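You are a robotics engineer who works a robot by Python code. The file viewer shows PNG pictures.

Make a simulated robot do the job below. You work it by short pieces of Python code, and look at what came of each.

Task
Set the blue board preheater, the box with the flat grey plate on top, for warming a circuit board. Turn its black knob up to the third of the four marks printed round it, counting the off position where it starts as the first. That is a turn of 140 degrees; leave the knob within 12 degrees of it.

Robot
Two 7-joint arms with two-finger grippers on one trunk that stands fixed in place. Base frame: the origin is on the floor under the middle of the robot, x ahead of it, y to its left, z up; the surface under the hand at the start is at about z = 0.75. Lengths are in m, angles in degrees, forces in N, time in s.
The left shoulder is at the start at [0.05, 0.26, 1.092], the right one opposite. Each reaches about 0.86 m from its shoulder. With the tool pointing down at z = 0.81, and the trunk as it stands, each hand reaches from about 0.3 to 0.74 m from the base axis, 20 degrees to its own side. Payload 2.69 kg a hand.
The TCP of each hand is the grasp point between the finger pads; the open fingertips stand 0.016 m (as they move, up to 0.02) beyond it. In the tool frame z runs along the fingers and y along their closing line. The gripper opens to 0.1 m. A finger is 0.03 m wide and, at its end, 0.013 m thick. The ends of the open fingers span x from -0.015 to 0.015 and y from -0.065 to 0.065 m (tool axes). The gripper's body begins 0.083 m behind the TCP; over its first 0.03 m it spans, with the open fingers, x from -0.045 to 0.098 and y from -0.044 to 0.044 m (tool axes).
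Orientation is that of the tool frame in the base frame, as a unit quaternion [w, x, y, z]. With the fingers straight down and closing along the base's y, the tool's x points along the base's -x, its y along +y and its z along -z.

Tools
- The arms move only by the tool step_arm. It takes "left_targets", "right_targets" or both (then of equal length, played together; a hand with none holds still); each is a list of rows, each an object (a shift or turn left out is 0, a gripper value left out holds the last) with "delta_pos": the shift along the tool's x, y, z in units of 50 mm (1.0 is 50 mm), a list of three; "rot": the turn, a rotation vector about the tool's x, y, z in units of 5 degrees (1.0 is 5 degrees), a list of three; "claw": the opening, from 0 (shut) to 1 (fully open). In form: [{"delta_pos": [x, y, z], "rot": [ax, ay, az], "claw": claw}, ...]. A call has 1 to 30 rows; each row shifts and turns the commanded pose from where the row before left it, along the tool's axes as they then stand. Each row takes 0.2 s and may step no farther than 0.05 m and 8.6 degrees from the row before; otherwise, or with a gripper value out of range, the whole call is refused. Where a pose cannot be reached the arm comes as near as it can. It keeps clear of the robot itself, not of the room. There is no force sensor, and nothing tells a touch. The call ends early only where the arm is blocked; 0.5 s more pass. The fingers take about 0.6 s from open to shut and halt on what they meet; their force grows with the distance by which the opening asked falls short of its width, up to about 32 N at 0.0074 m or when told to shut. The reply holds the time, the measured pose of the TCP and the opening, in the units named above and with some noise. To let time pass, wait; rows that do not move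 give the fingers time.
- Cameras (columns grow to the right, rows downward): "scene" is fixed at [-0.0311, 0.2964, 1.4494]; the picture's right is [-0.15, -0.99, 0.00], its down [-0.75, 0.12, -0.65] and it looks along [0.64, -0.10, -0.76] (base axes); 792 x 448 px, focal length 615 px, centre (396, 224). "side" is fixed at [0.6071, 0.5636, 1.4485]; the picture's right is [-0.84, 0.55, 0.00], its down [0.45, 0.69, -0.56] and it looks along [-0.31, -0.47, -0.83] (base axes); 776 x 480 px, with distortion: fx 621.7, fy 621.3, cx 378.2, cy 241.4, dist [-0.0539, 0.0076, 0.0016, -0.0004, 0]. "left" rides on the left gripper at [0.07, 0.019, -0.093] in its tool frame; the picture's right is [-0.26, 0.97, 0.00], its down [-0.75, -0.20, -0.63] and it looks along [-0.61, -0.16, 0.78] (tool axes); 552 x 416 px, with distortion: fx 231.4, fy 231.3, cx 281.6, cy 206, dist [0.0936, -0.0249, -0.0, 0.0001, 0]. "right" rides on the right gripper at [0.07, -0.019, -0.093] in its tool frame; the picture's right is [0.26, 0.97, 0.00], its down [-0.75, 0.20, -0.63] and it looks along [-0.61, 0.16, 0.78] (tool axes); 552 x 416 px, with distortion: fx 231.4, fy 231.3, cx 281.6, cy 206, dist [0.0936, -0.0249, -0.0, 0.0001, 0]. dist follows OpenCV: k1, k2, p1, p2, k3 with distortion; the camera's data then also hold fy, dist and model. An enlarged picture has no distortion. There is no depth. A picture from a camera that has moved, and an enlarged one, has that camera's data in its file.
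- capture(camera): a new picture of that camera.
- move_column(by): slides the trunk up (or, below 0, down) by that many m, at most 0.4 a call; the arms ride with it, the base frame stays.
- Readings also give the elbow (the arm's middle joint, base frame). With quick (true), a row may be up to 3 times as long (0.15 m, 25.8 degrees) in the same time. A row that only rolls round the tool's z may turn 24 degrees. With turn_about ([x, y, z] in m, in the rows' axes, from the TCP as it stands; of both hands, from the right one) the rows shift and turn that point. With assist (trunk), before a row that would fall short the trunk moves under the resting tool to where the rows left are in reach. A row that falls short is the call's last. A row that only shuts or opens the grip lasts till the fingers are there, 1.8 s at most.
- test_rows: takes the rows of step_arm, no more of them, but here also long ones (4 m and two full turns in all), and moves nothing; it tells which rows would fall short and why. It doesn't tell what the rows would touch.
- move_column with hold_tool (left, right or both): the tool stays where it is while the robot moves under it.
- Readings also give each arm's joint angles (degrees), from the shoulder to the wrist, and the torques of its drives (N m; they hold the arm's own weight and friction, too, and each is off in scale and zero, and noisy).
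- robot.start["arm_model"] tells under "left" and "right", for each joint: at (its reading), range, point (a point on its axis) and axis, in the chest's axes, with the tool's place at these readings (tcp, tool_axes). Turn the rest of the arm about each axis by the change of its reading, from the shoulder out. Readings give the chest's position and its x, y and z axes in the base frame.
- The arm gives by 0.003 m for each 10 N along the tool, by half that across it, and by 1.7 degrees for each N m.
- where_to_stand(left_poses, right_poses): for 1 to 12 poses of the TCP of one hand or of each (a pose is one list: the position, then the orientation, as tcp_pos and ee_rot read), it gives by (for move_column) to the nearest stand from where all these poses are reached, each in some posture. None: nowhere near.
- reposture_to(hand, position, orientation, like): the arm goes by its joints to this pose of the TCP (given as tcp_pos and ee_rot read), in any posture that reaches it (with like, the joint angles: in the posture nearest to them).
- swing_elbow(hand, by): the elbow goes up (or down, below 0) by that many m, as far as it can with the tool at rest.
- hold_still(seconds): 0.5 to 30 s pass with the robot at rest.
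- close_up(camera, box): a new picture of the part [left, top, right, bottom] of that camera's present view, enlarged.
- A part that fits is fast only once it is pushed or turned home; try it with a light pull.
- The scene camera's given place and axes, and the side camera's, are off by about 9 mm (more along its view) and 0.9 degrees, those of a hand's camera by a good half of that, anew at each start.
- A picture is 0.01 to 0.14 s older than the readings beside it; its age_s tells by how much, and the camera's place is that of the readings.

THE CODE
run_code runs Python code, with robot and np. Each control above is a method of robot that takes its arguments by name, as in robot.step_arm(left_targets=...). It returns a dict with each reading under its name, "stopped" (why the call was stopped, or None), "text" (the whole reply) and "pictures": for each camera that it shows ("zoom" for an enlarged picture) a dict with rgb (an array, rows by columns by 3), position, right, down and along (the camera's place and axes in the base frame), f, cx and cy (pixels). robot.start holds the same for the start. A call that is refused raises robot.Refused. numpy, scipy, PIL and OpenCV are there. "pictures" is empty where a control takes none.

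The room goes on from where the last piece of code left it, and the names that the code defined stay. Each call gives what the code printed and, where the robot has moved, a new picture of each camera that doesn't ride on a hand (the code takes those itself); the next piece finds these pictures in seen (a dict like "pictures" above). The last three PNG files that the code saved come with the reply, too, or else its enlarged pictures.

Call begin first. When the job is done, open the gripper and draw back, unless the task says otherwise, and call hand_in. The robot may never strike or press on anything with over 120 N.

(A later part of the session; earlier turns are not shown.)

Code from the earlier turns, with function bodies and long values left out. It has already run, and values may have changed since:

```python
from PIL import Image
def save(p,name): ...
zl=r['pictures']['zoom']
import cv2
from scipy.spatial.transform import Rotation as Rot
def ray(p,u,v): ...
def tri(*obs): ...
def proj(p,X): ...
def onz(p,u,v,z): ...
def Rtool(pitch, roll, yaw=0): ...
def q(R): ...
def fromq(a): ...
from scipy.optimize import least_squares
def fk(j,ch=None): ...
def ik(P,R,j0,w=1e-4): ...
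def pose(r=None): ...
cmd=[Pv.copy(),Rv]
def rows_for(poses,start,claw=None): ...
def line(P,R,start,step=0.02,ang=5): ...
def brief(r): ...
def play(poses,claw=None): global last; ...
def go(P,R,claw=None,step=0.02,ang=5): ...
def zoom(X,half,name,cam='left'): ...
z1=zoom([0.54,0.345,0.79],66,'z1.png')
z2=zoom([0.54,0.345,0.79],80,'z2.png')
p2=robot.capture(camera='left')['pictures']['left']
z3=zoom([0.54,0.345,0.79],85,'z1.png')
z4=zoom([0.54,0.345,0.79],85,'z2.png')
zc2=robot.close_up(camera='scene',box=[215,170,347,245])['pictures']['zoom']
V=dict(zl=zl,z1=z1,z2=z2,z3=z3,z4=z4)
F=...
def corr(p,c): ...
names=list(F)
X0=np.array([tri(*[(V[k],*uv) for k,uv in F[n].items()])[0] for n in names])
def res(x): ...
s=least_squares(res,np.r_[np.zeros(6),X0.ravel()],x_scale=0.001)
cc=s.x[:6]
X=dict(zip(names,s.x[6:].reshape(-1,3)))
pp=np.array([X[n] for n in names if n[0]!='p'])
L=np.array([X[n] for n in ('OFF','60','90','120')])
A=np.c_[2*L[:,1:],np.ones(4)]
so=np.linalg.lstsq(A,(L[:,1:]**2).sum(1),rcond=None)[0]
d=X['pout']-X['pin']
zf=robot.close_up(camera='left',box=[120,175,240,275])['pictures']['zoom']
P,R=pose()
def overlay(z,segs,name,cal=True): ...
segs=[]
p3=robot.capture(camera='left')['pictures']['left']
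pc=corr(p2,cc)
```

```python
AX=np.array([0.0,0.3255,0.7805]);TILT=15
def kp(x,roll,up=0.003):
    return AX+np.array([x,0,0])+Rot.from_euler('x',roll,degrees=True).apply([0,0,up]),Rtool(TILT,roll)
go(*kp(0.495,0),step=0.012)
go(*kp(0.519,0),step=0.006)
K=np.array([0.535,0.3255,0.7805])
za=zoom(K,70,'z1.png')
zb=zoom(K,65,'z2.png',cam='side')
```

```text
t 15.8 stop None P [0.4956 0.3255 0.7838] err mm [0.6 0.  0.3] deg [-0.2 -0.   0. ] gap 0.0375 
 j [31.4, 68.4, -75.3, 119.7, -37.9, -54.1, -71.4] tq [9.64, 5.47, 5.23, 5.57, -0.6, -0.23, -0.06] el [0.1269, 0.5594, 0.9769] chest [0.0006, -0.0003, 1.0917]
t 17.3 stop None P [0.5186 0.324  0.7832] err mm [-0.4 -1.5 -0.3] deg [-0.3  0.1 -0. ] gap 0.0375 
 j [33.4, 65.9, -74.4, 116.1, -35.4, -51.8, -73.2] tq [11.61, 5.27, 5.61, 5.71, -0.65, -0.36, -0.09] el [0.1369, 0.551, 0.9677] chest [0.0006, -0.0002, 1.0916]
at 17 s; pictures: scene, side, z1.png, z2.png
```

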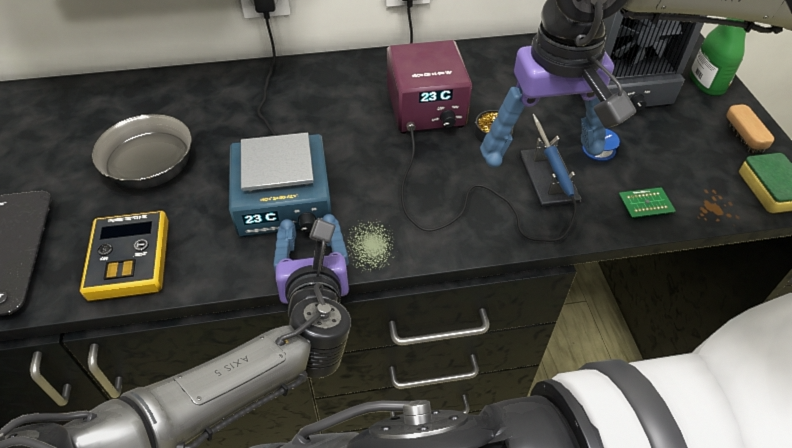

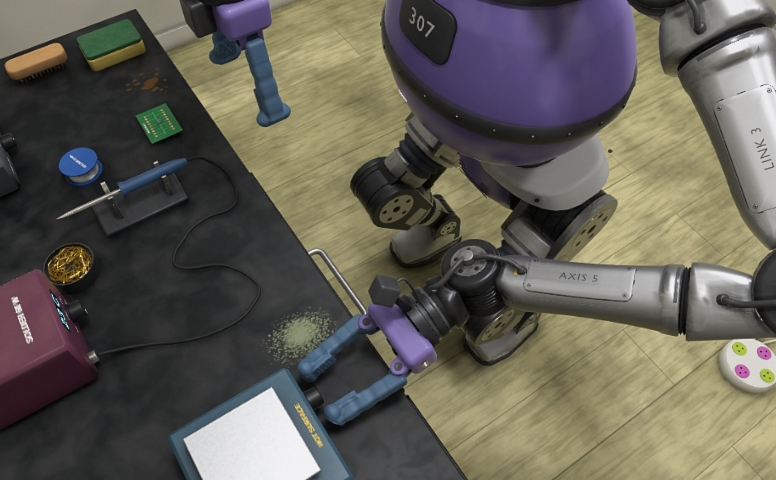

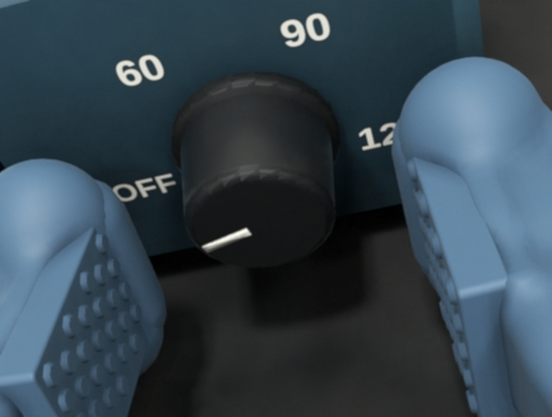

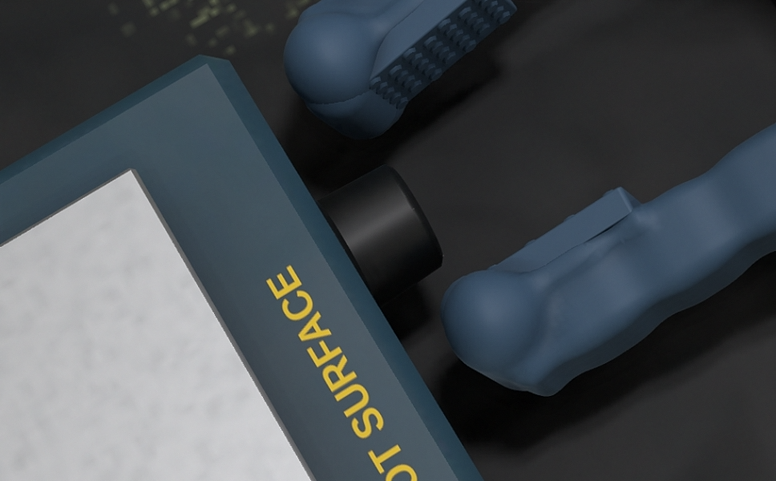

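```python
def onx(p,u,v,x):
    o,d=ray(p,u,v);return o+d*(x-o[0])/d[0]
def rect(z,x,half=0.035,n=500):
    zz=corr(z,cc);g=(np.arange(n)-n/2+0.5)/n*2*half
    Y,Z=np.meshgrid(AX[1]-g,AX[2]-g);D=np.stack([np.full_like(Y,x),Y,Z],-1)-zz['position']
    u=zz['cx']+zz['f']*(D@zz['right'])/(D@zz['along']);v=zz['cy']+zz['f']*(D@zz['down'])/(D@zz['along'])
    return cv2.remap(z['rgb'],u.astype('f4'),v.astype('f4'),cv2.INTER_LINEAR)
def pointer(z,name=None):
    n=500;im=rect(z,0.532,0.02,n);g=im.min(2).astype(float)
    yy,xx=np.mgrid[:n,:n];m=(np.hypot(xx-n/2,yy-n/2)<n/2*0.7)&(g>150)&(im[...,2].astype(int)-im[...,0]<25)
    if name: Image.fromarray(np.hstack([im,rect(z,0.55,0.035,n)])).save(name)
    k,lab,st,ce=cv2.connectedComponentsWithStats(m.astype('u1'))
    if k<2: return None
    m=lab==1+np.argmax(st[1:,4]);pts=np.c_[xx[m],yy[m]]-n/2+0.5;c=pts.mean(0)
    d=np.linalg.svd(pts-c,full_matrices=False)[2][0];d*=np.sign(d@c)
    return round(float(np.degrees(np.arctan2(d[0],-d[1]))),1),round(float(np.degrees(np.arctan2(c[0],-c[1]))),1),(c*0.04/n*1000).round(1)
for z in (z2,z3,z4,za): print(pointer(z))
def arc(x,r0,r1,st=4):
    n=max(1,int(np.ceil(abs(r1-r0)/st)));return [kp(x,r0+(r1-r0)*k/n) for k in range(1,n+1)]
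play(arc(0.519,0,-24))
XG=0.5268
go(*kp(XG,-24),step=0.003)
for c in (0.30,0.25,0.20): play([tuple(cmd)],claw=c)
za=zoom(K,70,'z1.png');print(pointer(za,'z3.png'))
zb=zoom(K,65,'z2.png',cam='side')
```

```text
(-102.9, -105.6, array([-4.3,  1.2]))
(-102.3, -113.6, array([-5.1,  2.2]))
(-103.1, -103.9, array([-5.5,  1.4]))
(-101.7, -102.0, array([-4.7,  1. ]))
t 18.7 stop None P [0.5188 0.3257 0.7828] err mm [-0.2    -1.0202 -0.4406] deg [ 0.2  0.1 -0.1] gap 0.0375 
 j [28.1, 67.8, -68.6, 114.4, -41.7, -42.5, -45.6] tq [10.45, 7.08, 5.86, 5.45, -0.6, -0.31, -0.04] el [0.1212, 0.557, 0.9719] chest [0.0007, -0.0002, 1.0917]
t 19.6 stop None P [0.527  0.3259 0.7832] err mm [ 0.2    -0.8202 -0.0406] deg [ 0.3  0.1 -0.2] gap 0.0375 
 j [28.9, 67.0, -68.4, 113.3, -40.8, -41.7, -46.3] tq [11.71, 6.01, 5.77, 5.42, -0.59, -0.36, -0.09] el [0.1266, 0.5583, 0.9673] chest [0.0008, -0.0002, 1.0916]
t 20.2 stop None P [0.527  0.3259 0.7833] err mm [ 0.2    -0.8202  0.0594] deg [-0.2  0.2  0. ] gap 0.0297 
 j [28.8, 67.1, -68.3, 113.2, -40.9, -41.5, -45.8] tq [11.12, 6.76, 6.09, 5.46, -0.61, -0.32, -0.09] el [0.1266, 0.5583, 0.9673] chest [0.0007, -0.0002, 1.0916]
t 20.8 stop None P [0.527  0.326  0.7833] err mm [ 0.2    -0.7202  0.0594] deg [-0.2  0.2  0. ] gap 0.0247 
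 j [28.8, 67.1, -68.3, 113.2, -40.9, -41.5, -45.8] tq [11.85, 6.69, 6.18, 5.54, -0.54, -0.35, 0.01] el [0.1266, 0.5583, 0.9673] chest [0.0007, -0.0002, 1.0916]
t 21.7 stop None P [0.5271 0.3264 0.783 ] err mm [ 0.3    -0.3202 -0.2406] deg [-0.2  0.2  0. ] gap 0.0231 
 j [28.8, 67.1, -68.3, 113.2, -41.0, -41.4, -45.7] tq [11.24, 5.89, 6.24, 5.64, -0.65, -0.26, -0.01] el [0.1266, 0.5583, 0.9673] chest [0.0007, -0.0002, 1.0917]
(-103.2, -126.7, array([-4.6,  3.4]))
at 22 s; pictures: scene, side, z1.png, z3.png, z2.png
```

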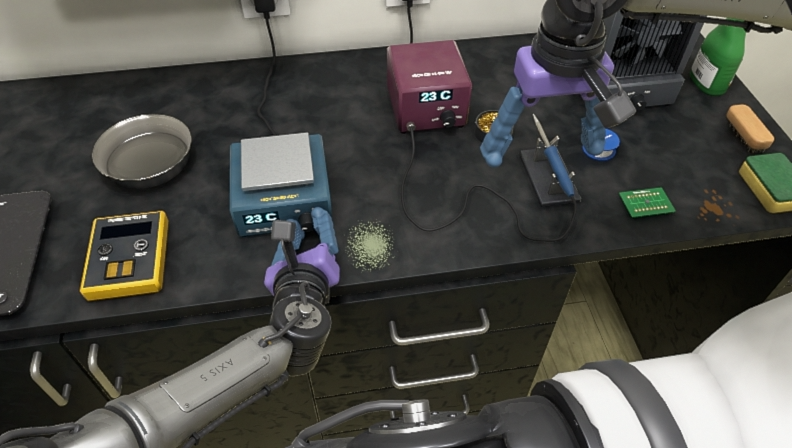

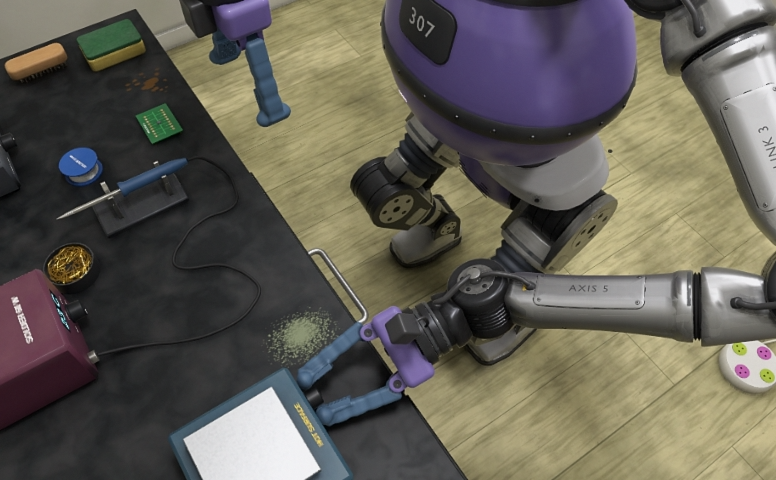

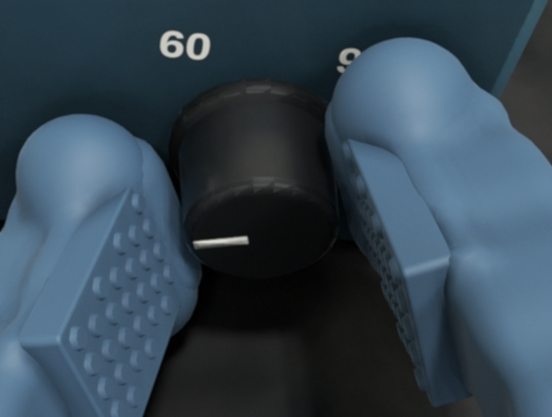

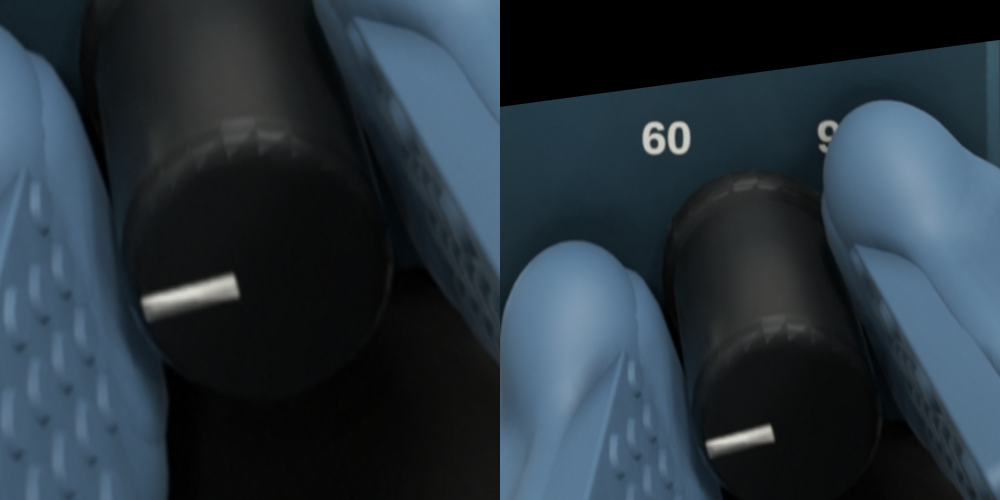

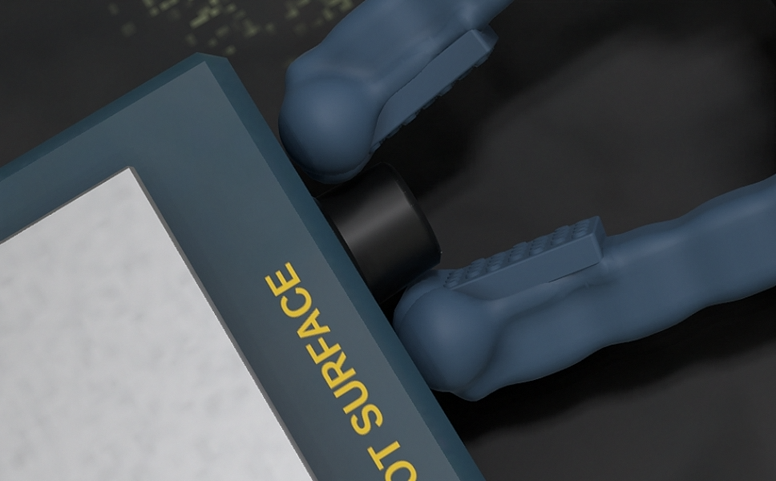

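```python
play(arc(XG,-24,0,3),claw=0.2)
za=zoom(K,70,None);print(pointer(za))
play(arc(XG,0,24,3))
za=zoom(K,70,'z1.png');print(pointer(za,'z3.png'))
zb=zoom(K,65,'z2.png',cam='side')
```

```text
t 23.7 stop None P [0.5268 0.3252 0.7847] err mm [ 0.  -0.3  1.2] deg [0.  0.1 0.2] gap 0.0231 
 j [33.4, 65.1, -73.2, 114.9, -34.4, -51.0, -74.4] tq [11.99, 5.81, 5.47, 5.75, -0.61, -0.28, -0.06] el [0.142, 0.55, 0.9639] chest [0.0007, -0.0002, 1.0917]
(-79.3, -91.2, array([-4.1,  0.1]))
t 25.6 stop None P [0.526  0.3231 0.7823] err mm [-0.8    -1.1798 -0.9406] deg [-0.   0.1  0.2] gap 0.0231 
 j [38.1, 62.0, -79.3, 114.9, -33.4, -61.4, -98.0] tq [13.4, 4.63, 5.95, 5.87, -0.79, -0.35, -0.07] el [0.1589, 0.5413, 0.9542] chest [0.0007, -0.0002, 1.0915]
(-55.3, -58.9, array([-5., -3.]))
at 26 s; pictures: scene, side, z1.png, z3.png, z2.png
```

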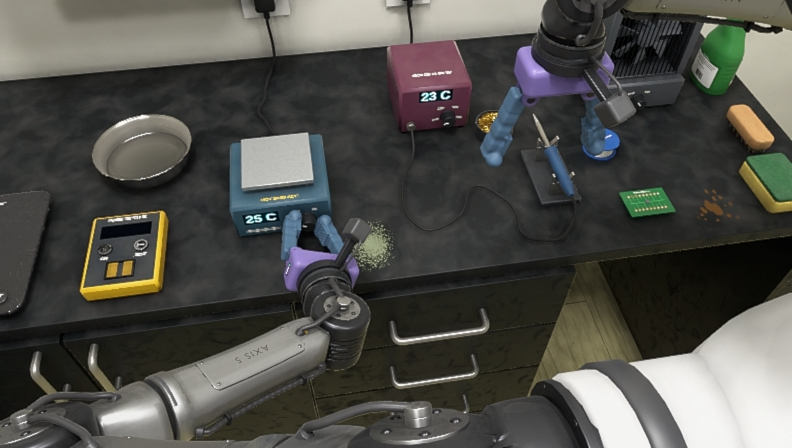

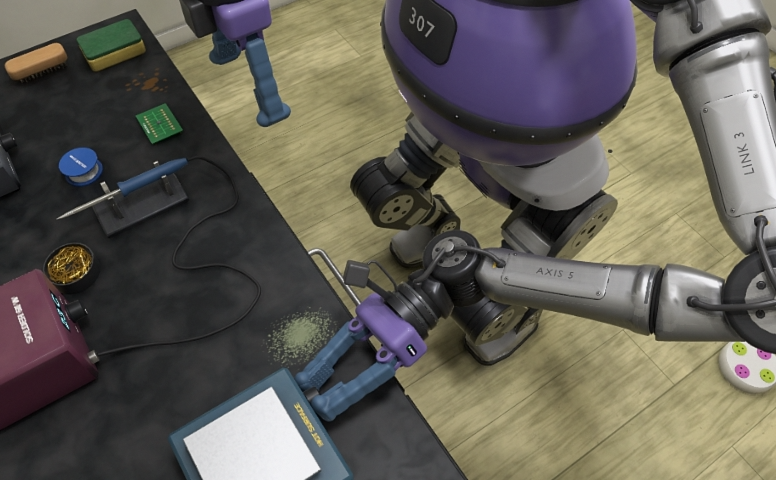

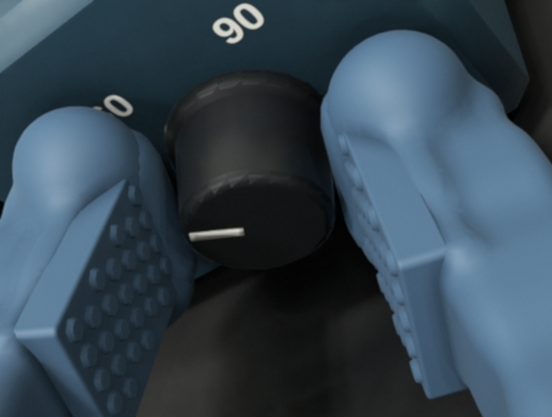

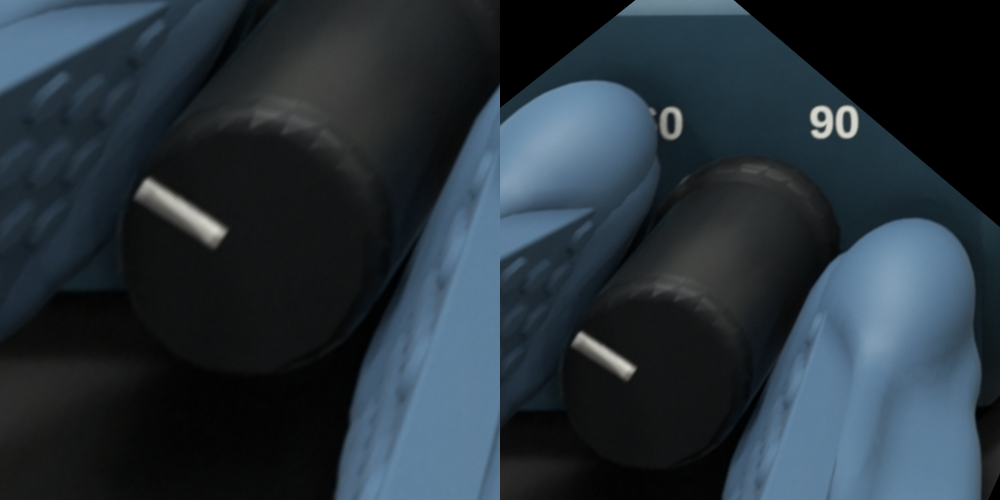

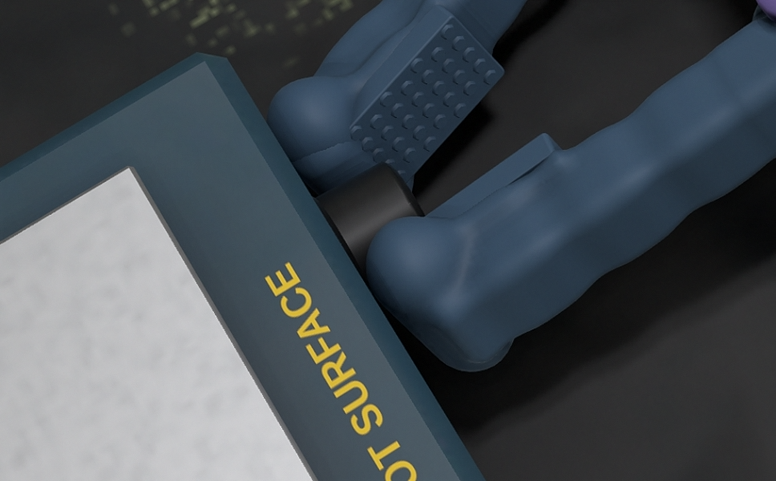

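```python
play([tuple(cmd)],claw=0.33)
print('released',pointer(zoom(K,70,None)))
play(arc(XG,24,-23,5))
print('rolled back',pointer(zoom(K,70,None)))
for c in (0.26,0.20): play([tuple(cmd)],claw=c)
print('gripped',pointer(zoom(K,70,None)))
play(arc(XG,-23,23,3))
za=zoom(K,70,'z1.png');print(pointer(za,'z3.png'))
```

```text
t 26.1 stop None P [0.5261 0.3231 0.7824] err mm [-0.7    -1.1798 -0.8406] deg [-0.   0.1  0.2] gap 0.0327 
 j [38.1, 62.0, -79.3, 114.9, -33.4, -61.4, -98.0] tq [12.27, 5.05, 5.44, 5.45, -0.8, -0.32, -0.01] el [0.1589, 0.5413, 0.9542] chest [0.0007, -0.0002, 1.0915]
released (-55.6, -60.0, array([-5.2, -3. ]))
t 28.5 stop None P [0.5277 0.3254 0.7831] err mm [ 0.9    -1.2722 -0.1615] deg [-0.   0.1  0.1] gap 0.0327 
 j [28.7, 66.8, -68.2, 113.4, -40.4, -42.0, -47.6] tq [11.33, 6.06, 6.01, 5.59, -0.65, -0.37, -0.09] el [0.1275, 0.5574, 0.9666] chest [0.0007, -0.0002, 1.0915]
rolled back (-56.6, -59.7, array([-3.4, -2. ]))
t 29.1 stop None P [0.5263 0.3254 0.7828] err mm [-0.5    -1.2722 -0.4615] deg [-0.   0.1  0.1] gap 0.0256 
 j [28.8, 66.9, -68.2, 113.4, -40.3, -42.1, -47.7] tq [10.49, 5.77, 6.1, 5.46, -0.63, -0.38, -0.04] el [0.1275, 0.5574, 0.9666] chest [0.0007, -0.0002, 1.0915]
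t 29.8 stop None P [0.5259 0.3272 0.7833] err mm [-0.9     0.5278  0.0385] deg [-0.   0.1  0.1] gap 0.0238 
 j [28.8, 66.9, -68.2, 113.4, -40.3, -42.1, -47.7] tq [11.57, 5.08, 5.63, 6.72, -0.76, 0.08, -0.06] el [0.1275, 0.5574, 0.9666] chest [0.0007, 0.0, 1.0915]
gripped (-55.7, -50.9, array([-2.6, -2.1]))
t 33.4 stop None P [0.5261 0.323  0.7836] err mm [-0.7    -1.3278  0.3385] deg [-0.1  0.1 -0.1] gap 0.0238 
 j [37.1, 61.9, -78.5, 114.6, -33.8, -60.6, -97.0] tq [12.12, 2.84, 5.22, 7.64, -0.84, 0.23, -0.05] el [0.1569, 0.5435, 0.9608] chest [0.0004, 0.0002, 1.0954]
(-10.6, -15.2, array([-1.6, -5.9]))
at 33 s; pictures: scene, side, z1.png, z3.png
```

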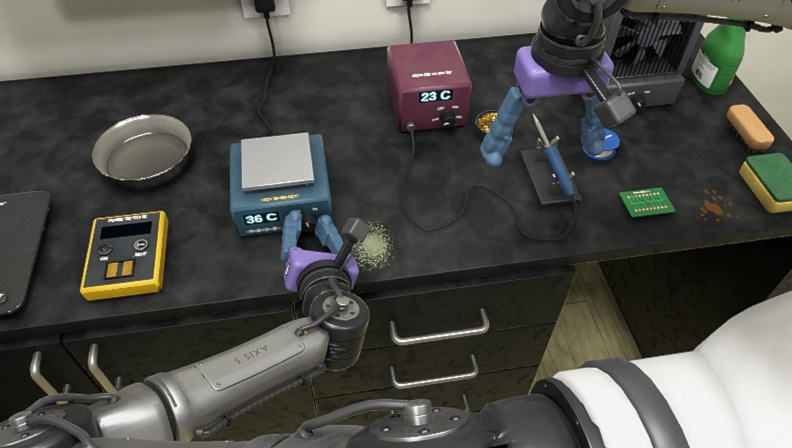

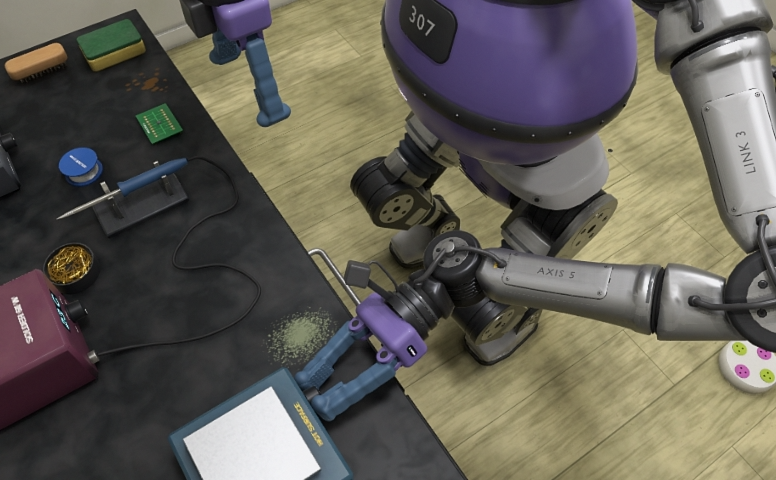

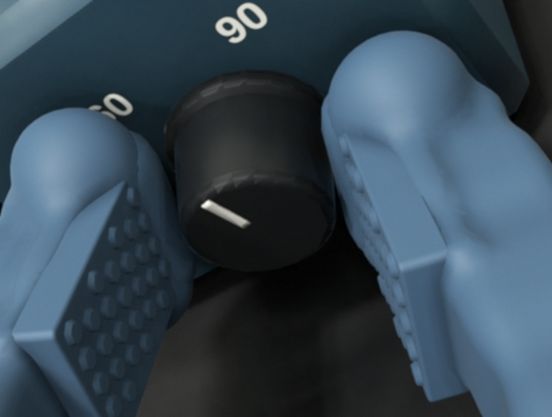

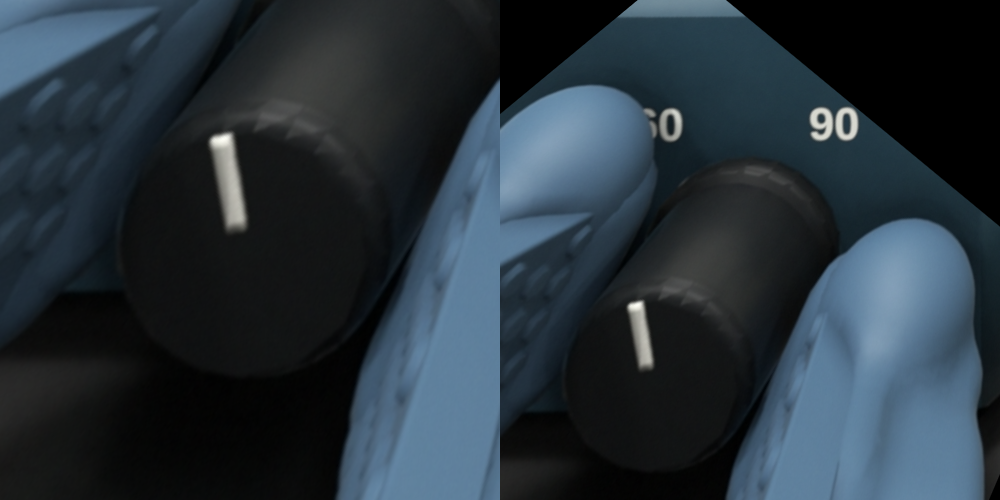

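```python
play([tuple(cmd)],claw=0.34)
XG=0.5255
play([kp(XG,23)]+arc(XG,23,-23,5))
print('rolled back',pointer(zoom(K,70,None)))
for c in (0.26,0.20): play([tuple(cmd)],claw=c)
print('gripped',pointer(zoom(K,70,None)))
play(arc(XG,-23,23,3))
za=zoom(K,70,'z1.png');print(pointer(za,'z3.png'))
```

```text
t 34.0 stop None P [0.5262 0.3208 0.7824] err mm [-0.6    -3.5278 -0.8615] deg [ 0.   0.1 -0.1] gap 0.0338 
 j [37.1, 61.8, -78.5, 114.7, -33.9, -60.8, -97.2] tq [11.74, 5.04, 5.45, 5.05, -0.79, -0.31, -0.03] el [0.159, 0.5368, 0.961] chest [0.0004, 0.0, 1.0953]
t 36.7 stop None P [0.5245 0.3231 0.7832] err mm [-1.     -3.5722 -0.0615] deg [-0.1 -0.  -0.3] gap 0.0338 
 j [30.0, 67.0, -70.0, 113.6, -40.8, -42.7, -46.8] tq [12.19, 6.02, 5.28, 5.45, -0.54, -0.37, -0.08] el [0.1288, 0.5563, 0.9695] chest [0.0014, -0.0005, 1.0922]
rolled back (-11.0, -2.8, array([-0.3, -5.8]))
t 37.2 stop None P [0.5246 0.3232 0.7832] err mm [-0.9    -3.4722 -0.0615] deg [-0.1 -0.  -0.3] gap 0.0258 
 j [30.0, 67.0, -70.0, 113.6, -40.8, -42.7, -46.8] tq [10.92, 6.04, 5.71, 6.07, -0.6, -0.38, -0.09] el [0.1288, 0.5563, 0.9695] chest [0.0015, -0.0005, 1.0922]
t 37.8 stop None P [0.5254 0.3239 0.7818] err mm [-0.1    -2.7722 -1.4615] deg [-0.1  0.1  0.1] gap 0.0223 
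 j [30.0, 67.0, -70.0, 113.5, -40.8, -42.7, -46.8] tq [11.77, 5.26, 6.32, 7.42, -0.74, -0.01, -0.13] el [0.1288, 0.5563, 0.9695] chest [0.0016, -0.0003, 1.0922]
gripped (-9.2, 18.6, array([ 2.3, -6.9]))
t 41.3 stop None P [0.525  0.3209 0.7827] err mm [-0.5    -3.4278 -0.5615] deg [-0.1  0.1  0.1] gap 0.0223 
 j [37.2, 62.0, -78.4, 115.3, -33.6, -61.1, -97.3] tq [14.46, 3.72, 5.92, 7.73, -1.22, -0.15, -0.06] el [0.1568, 0.5426, 0.957] chest [0.0018, -0.0002, 1.0922]
(43.8, 59.8, array([ 7.8, -4.5]))
at 41 s; pictures: scene, side, z1.png, z3.png
```

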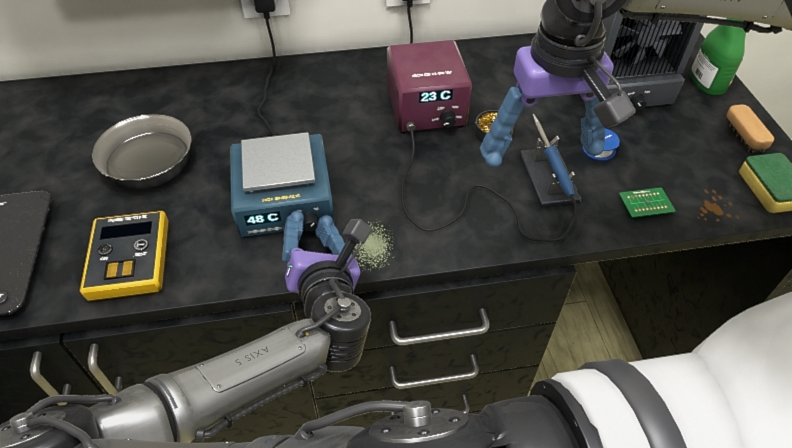

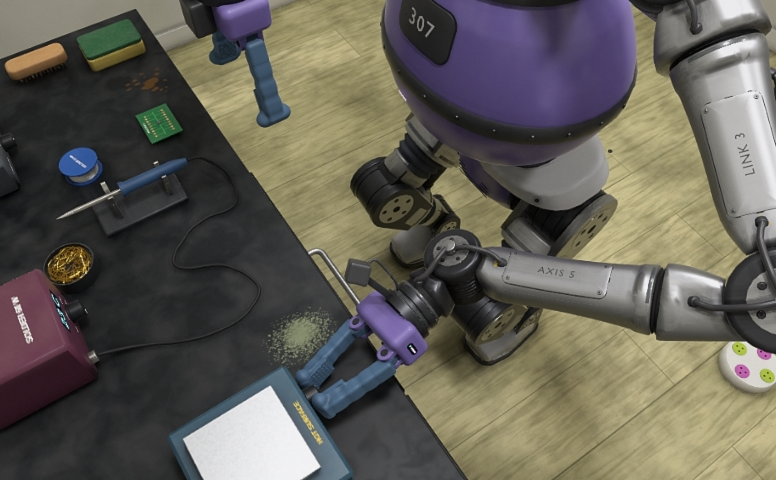

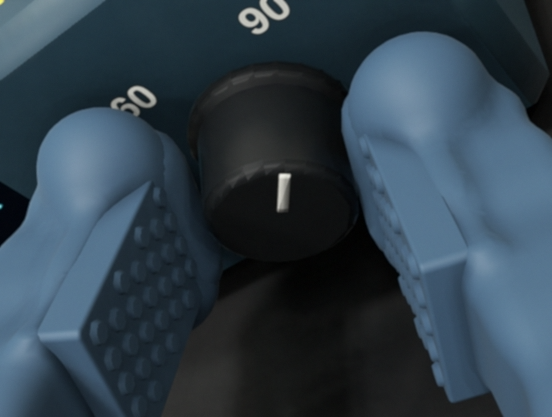

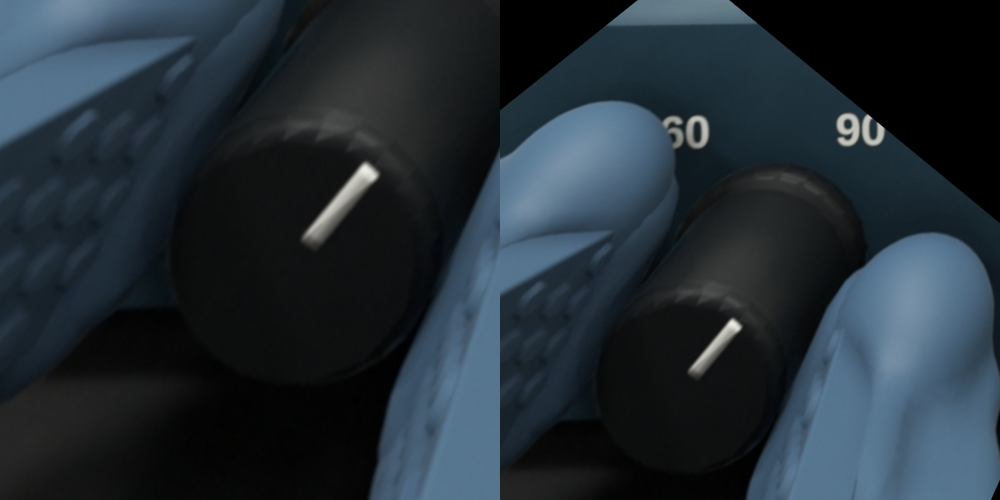

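```python
play(arc(XG,23,16,2))
za=zoom(K,70,'z1.png');print(pointer(za,'z3.png'))
```

```text
t 42.4 stop None P [0.5249 0.3209 0.7828] err mm [-0.6    -3.7731 -0.5838] deg [ 0.2 -0.2 -0.2] gap 0.0221 
 j [36.1, 63.0, -77.0, 115.4, -34.0, -58.0, -90.7] tq [12.31, 5.37, 6.36, 5.87, -0.88, -0.23, 0.03] el [0.1527, 0.5433, 0.9607] chest [0.0016, -0.0004, 1.0922]
(37.5, 43.7, array([ 6.3, -6.6]))
at 42 s; pictures: scene, side, z1.png, z3.png
```

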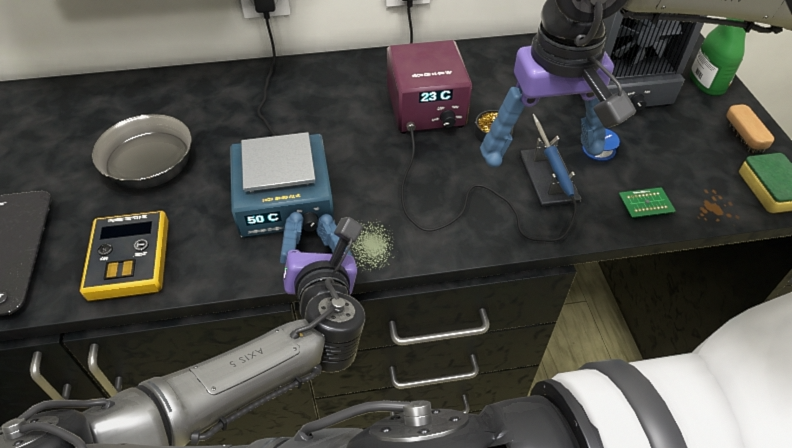

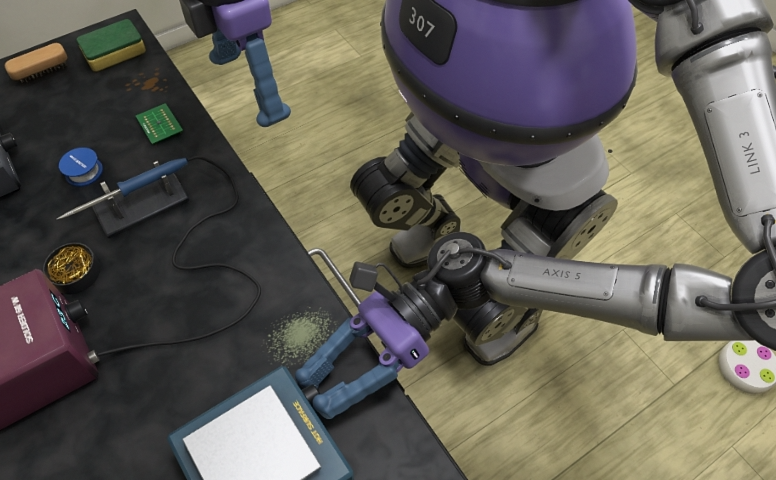

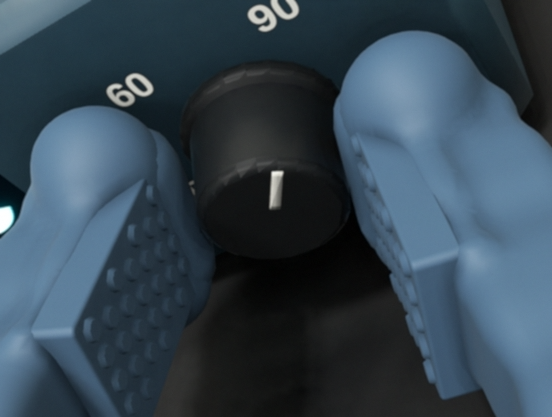

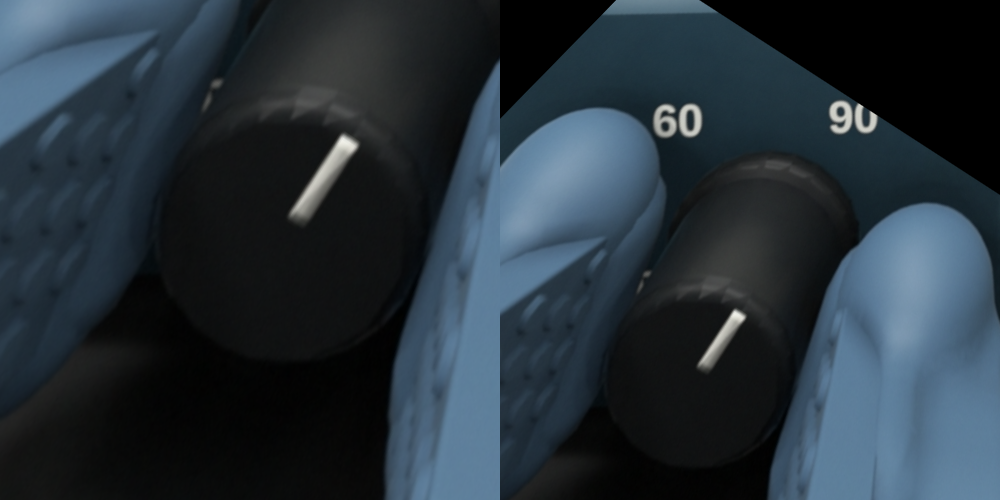

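```python
play([tuple(cmd)],claw=0.36)
go(*kp(0.49,16),step=0.007)
go([0.47,0.3255,0.80],Rtool(10,0),step=0.012)
play([tuple(cmd)],claw=1.0)
za=zoom(K,70,'z1.png');print(pointer(za,'z3.png'))
```

```text
t 43.0 stop None P [0.525  0.3209 0.7829] err mm [-0.5    -3.7731 -0.4838] deg [ 0.1 -0.2 -0.3] gap 0.036 
 j [36.1, 63.0, -77.0, 115.3, -34.0, -57.9, -90.6] tq [12.56, 5.06, 5.72, 5.76, -0.8, -0.28, -0.02] el [0.1527, 0.5433, 0.9607] chest [0.0015, -0.0005, 1.0922]
t 44.6 stop None P [0.49   0.322  0.7824] err mm [ 0.     -2.6731 -0.9838] deg [ 0.1 -0.2 -0.3] gap 0.036 
 j [32.6, 66.3, -77.8, 120.7, -37.3, -61.3, -89.0] tq [10.24, 5.65, 4.9, 5.91, -0.82, -0.2, -0.02] el [0.1358, 0.5559, 0.9659] chest [0.0015, -0.0005, 1.0922]
t 45.8 stop None P [0.4694 0.3231 0.8014] err mm [-0.6 -2.4  1.4] deg [-0.1  0.3 -0.1] gap 0.036 
 j [27.7, 70.5, -75.4, 124.0, -46.0, -59.0, -67.9] tq [8.73, 5.83, 4.8, 6.47, -0.77, -0.48, -0.07] el [0.1115, 0.5685, 0.9811] chest [0.0015, -0.0005, 1.0922]
t 46.6 stop None P [0.4692 0.3229 0.8012] err mm [-0.8 -2.6  1.2] deg [-0.1  0.3  0.1] gap 0.1 
 j [27.7, 70.5, -75.4, 124.0, -46.0, -59.0, -67.9] tq [9.17, 6.7, 4.95, 6.29, -0.73, -0.39, -0.1] el [0.1115, 0.5685, 0.9811] chest [0.0015, -0.0005, 1.0922]
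(35.5, 53.0, array([ 6.6, -5. ]))
at 47 s; pictures: scene, side, z1.png, z3.png
```

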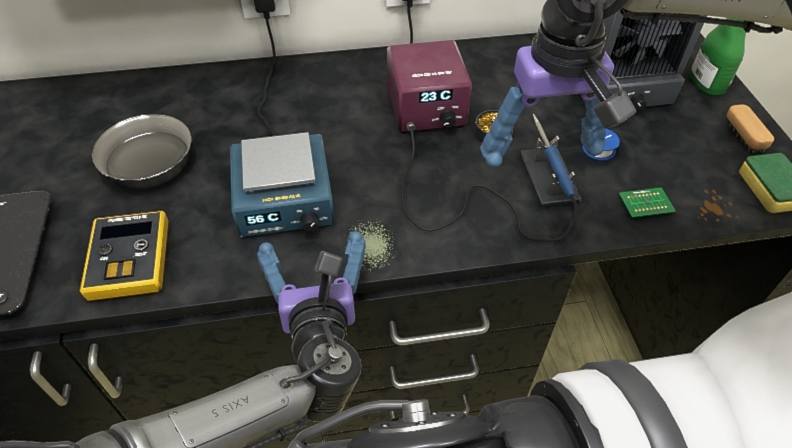

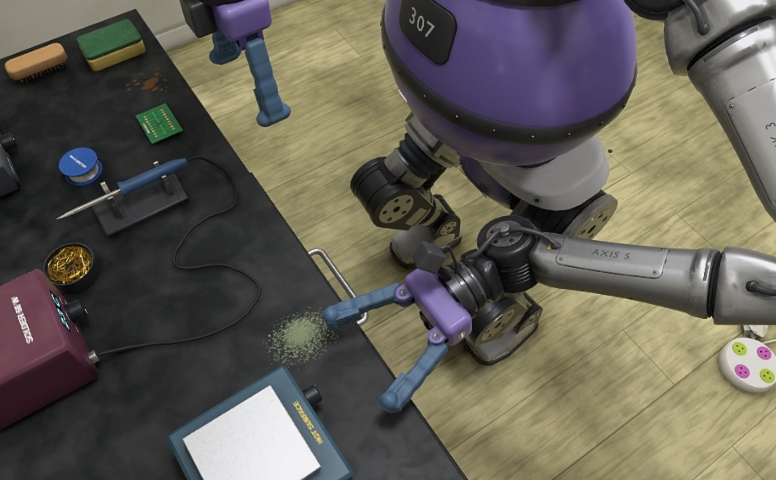

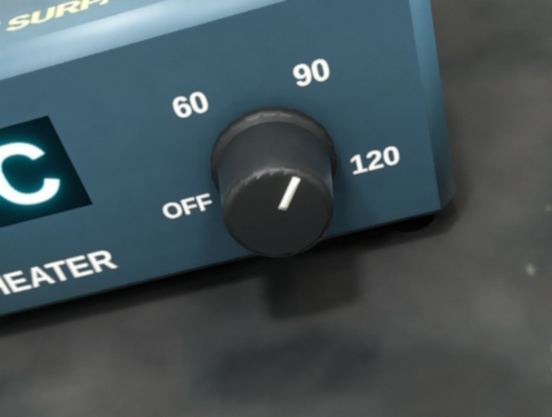

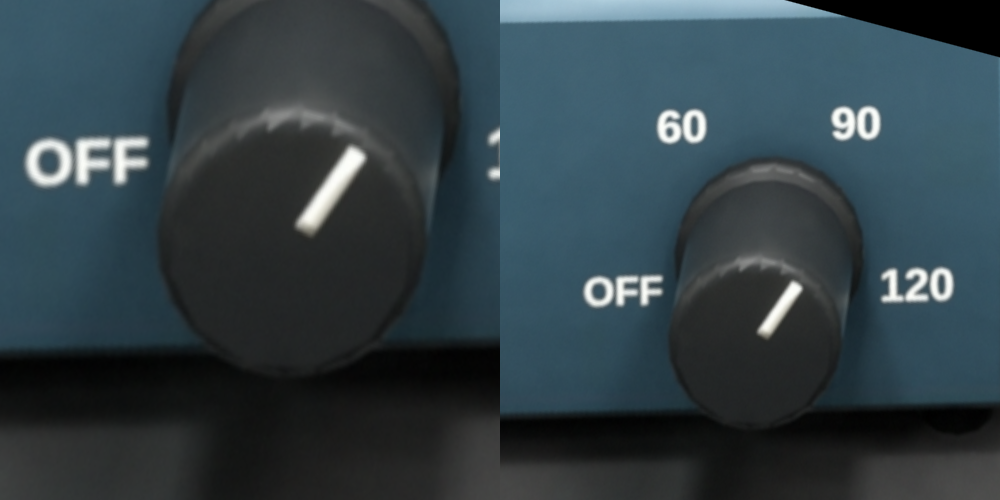

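```python
go([0.44,0.335,0.90],Rtool(20,0))
robot.hold_still(seconds=15)
za=zoom(K+[0,0.025,0],60,'z1.png');print(pointer(za))
save(robot.close_up(camera='scene',box=[215,170,347,245])['pictures']['zoom'],'z2.png')
```

```text
t 48.3 stop None P [0.4386 0.3318 0.9001] err mm [-1.4 -3.2  0.1] deg [-0.1 -0.  -0.5] gap 0.1 
 j [36.8, 86.6, -68.1, 143.4, -13.5, -56.6, -84.0] tq [6.91, 5.63, 4.78, 3.83, -0.84, -0.17, 0.01] el [0.0802, 0.5883, 1.0679] chest [0.0016, -0.0004, 1.0922]
(35.7, 53.5, array([ 6.8, -5. ]))
at 63 s; pictures: scene, side, z1.png, z2.png
```

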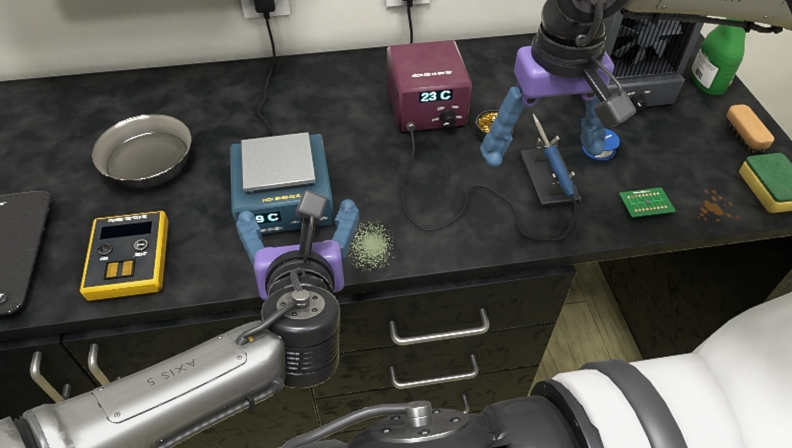

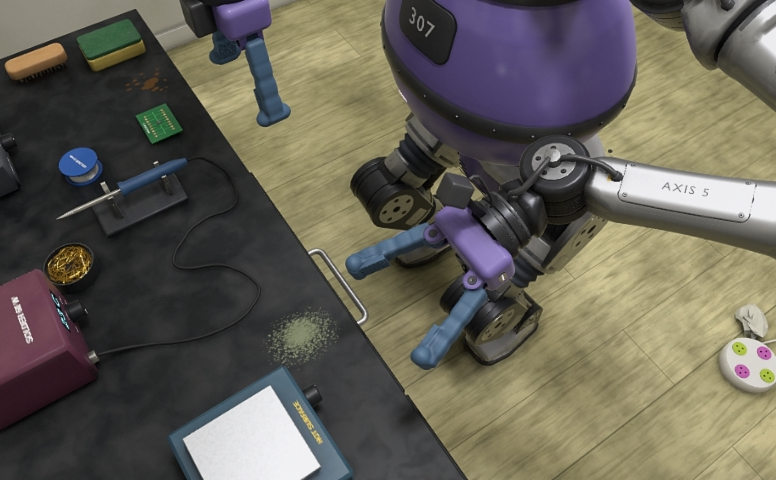

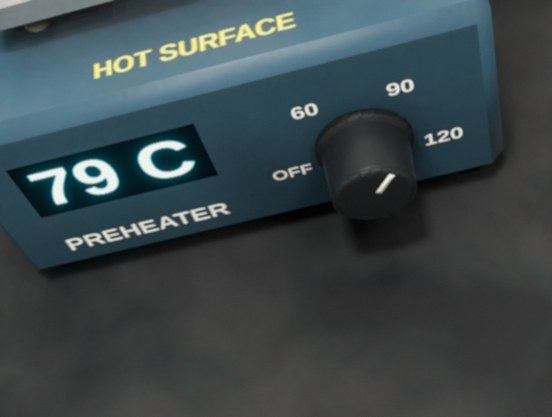

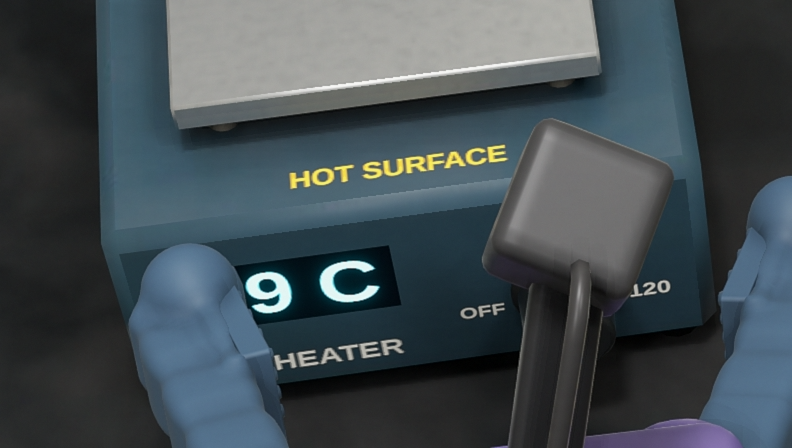

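Request:
hand_in()

```text
Handed in.
```

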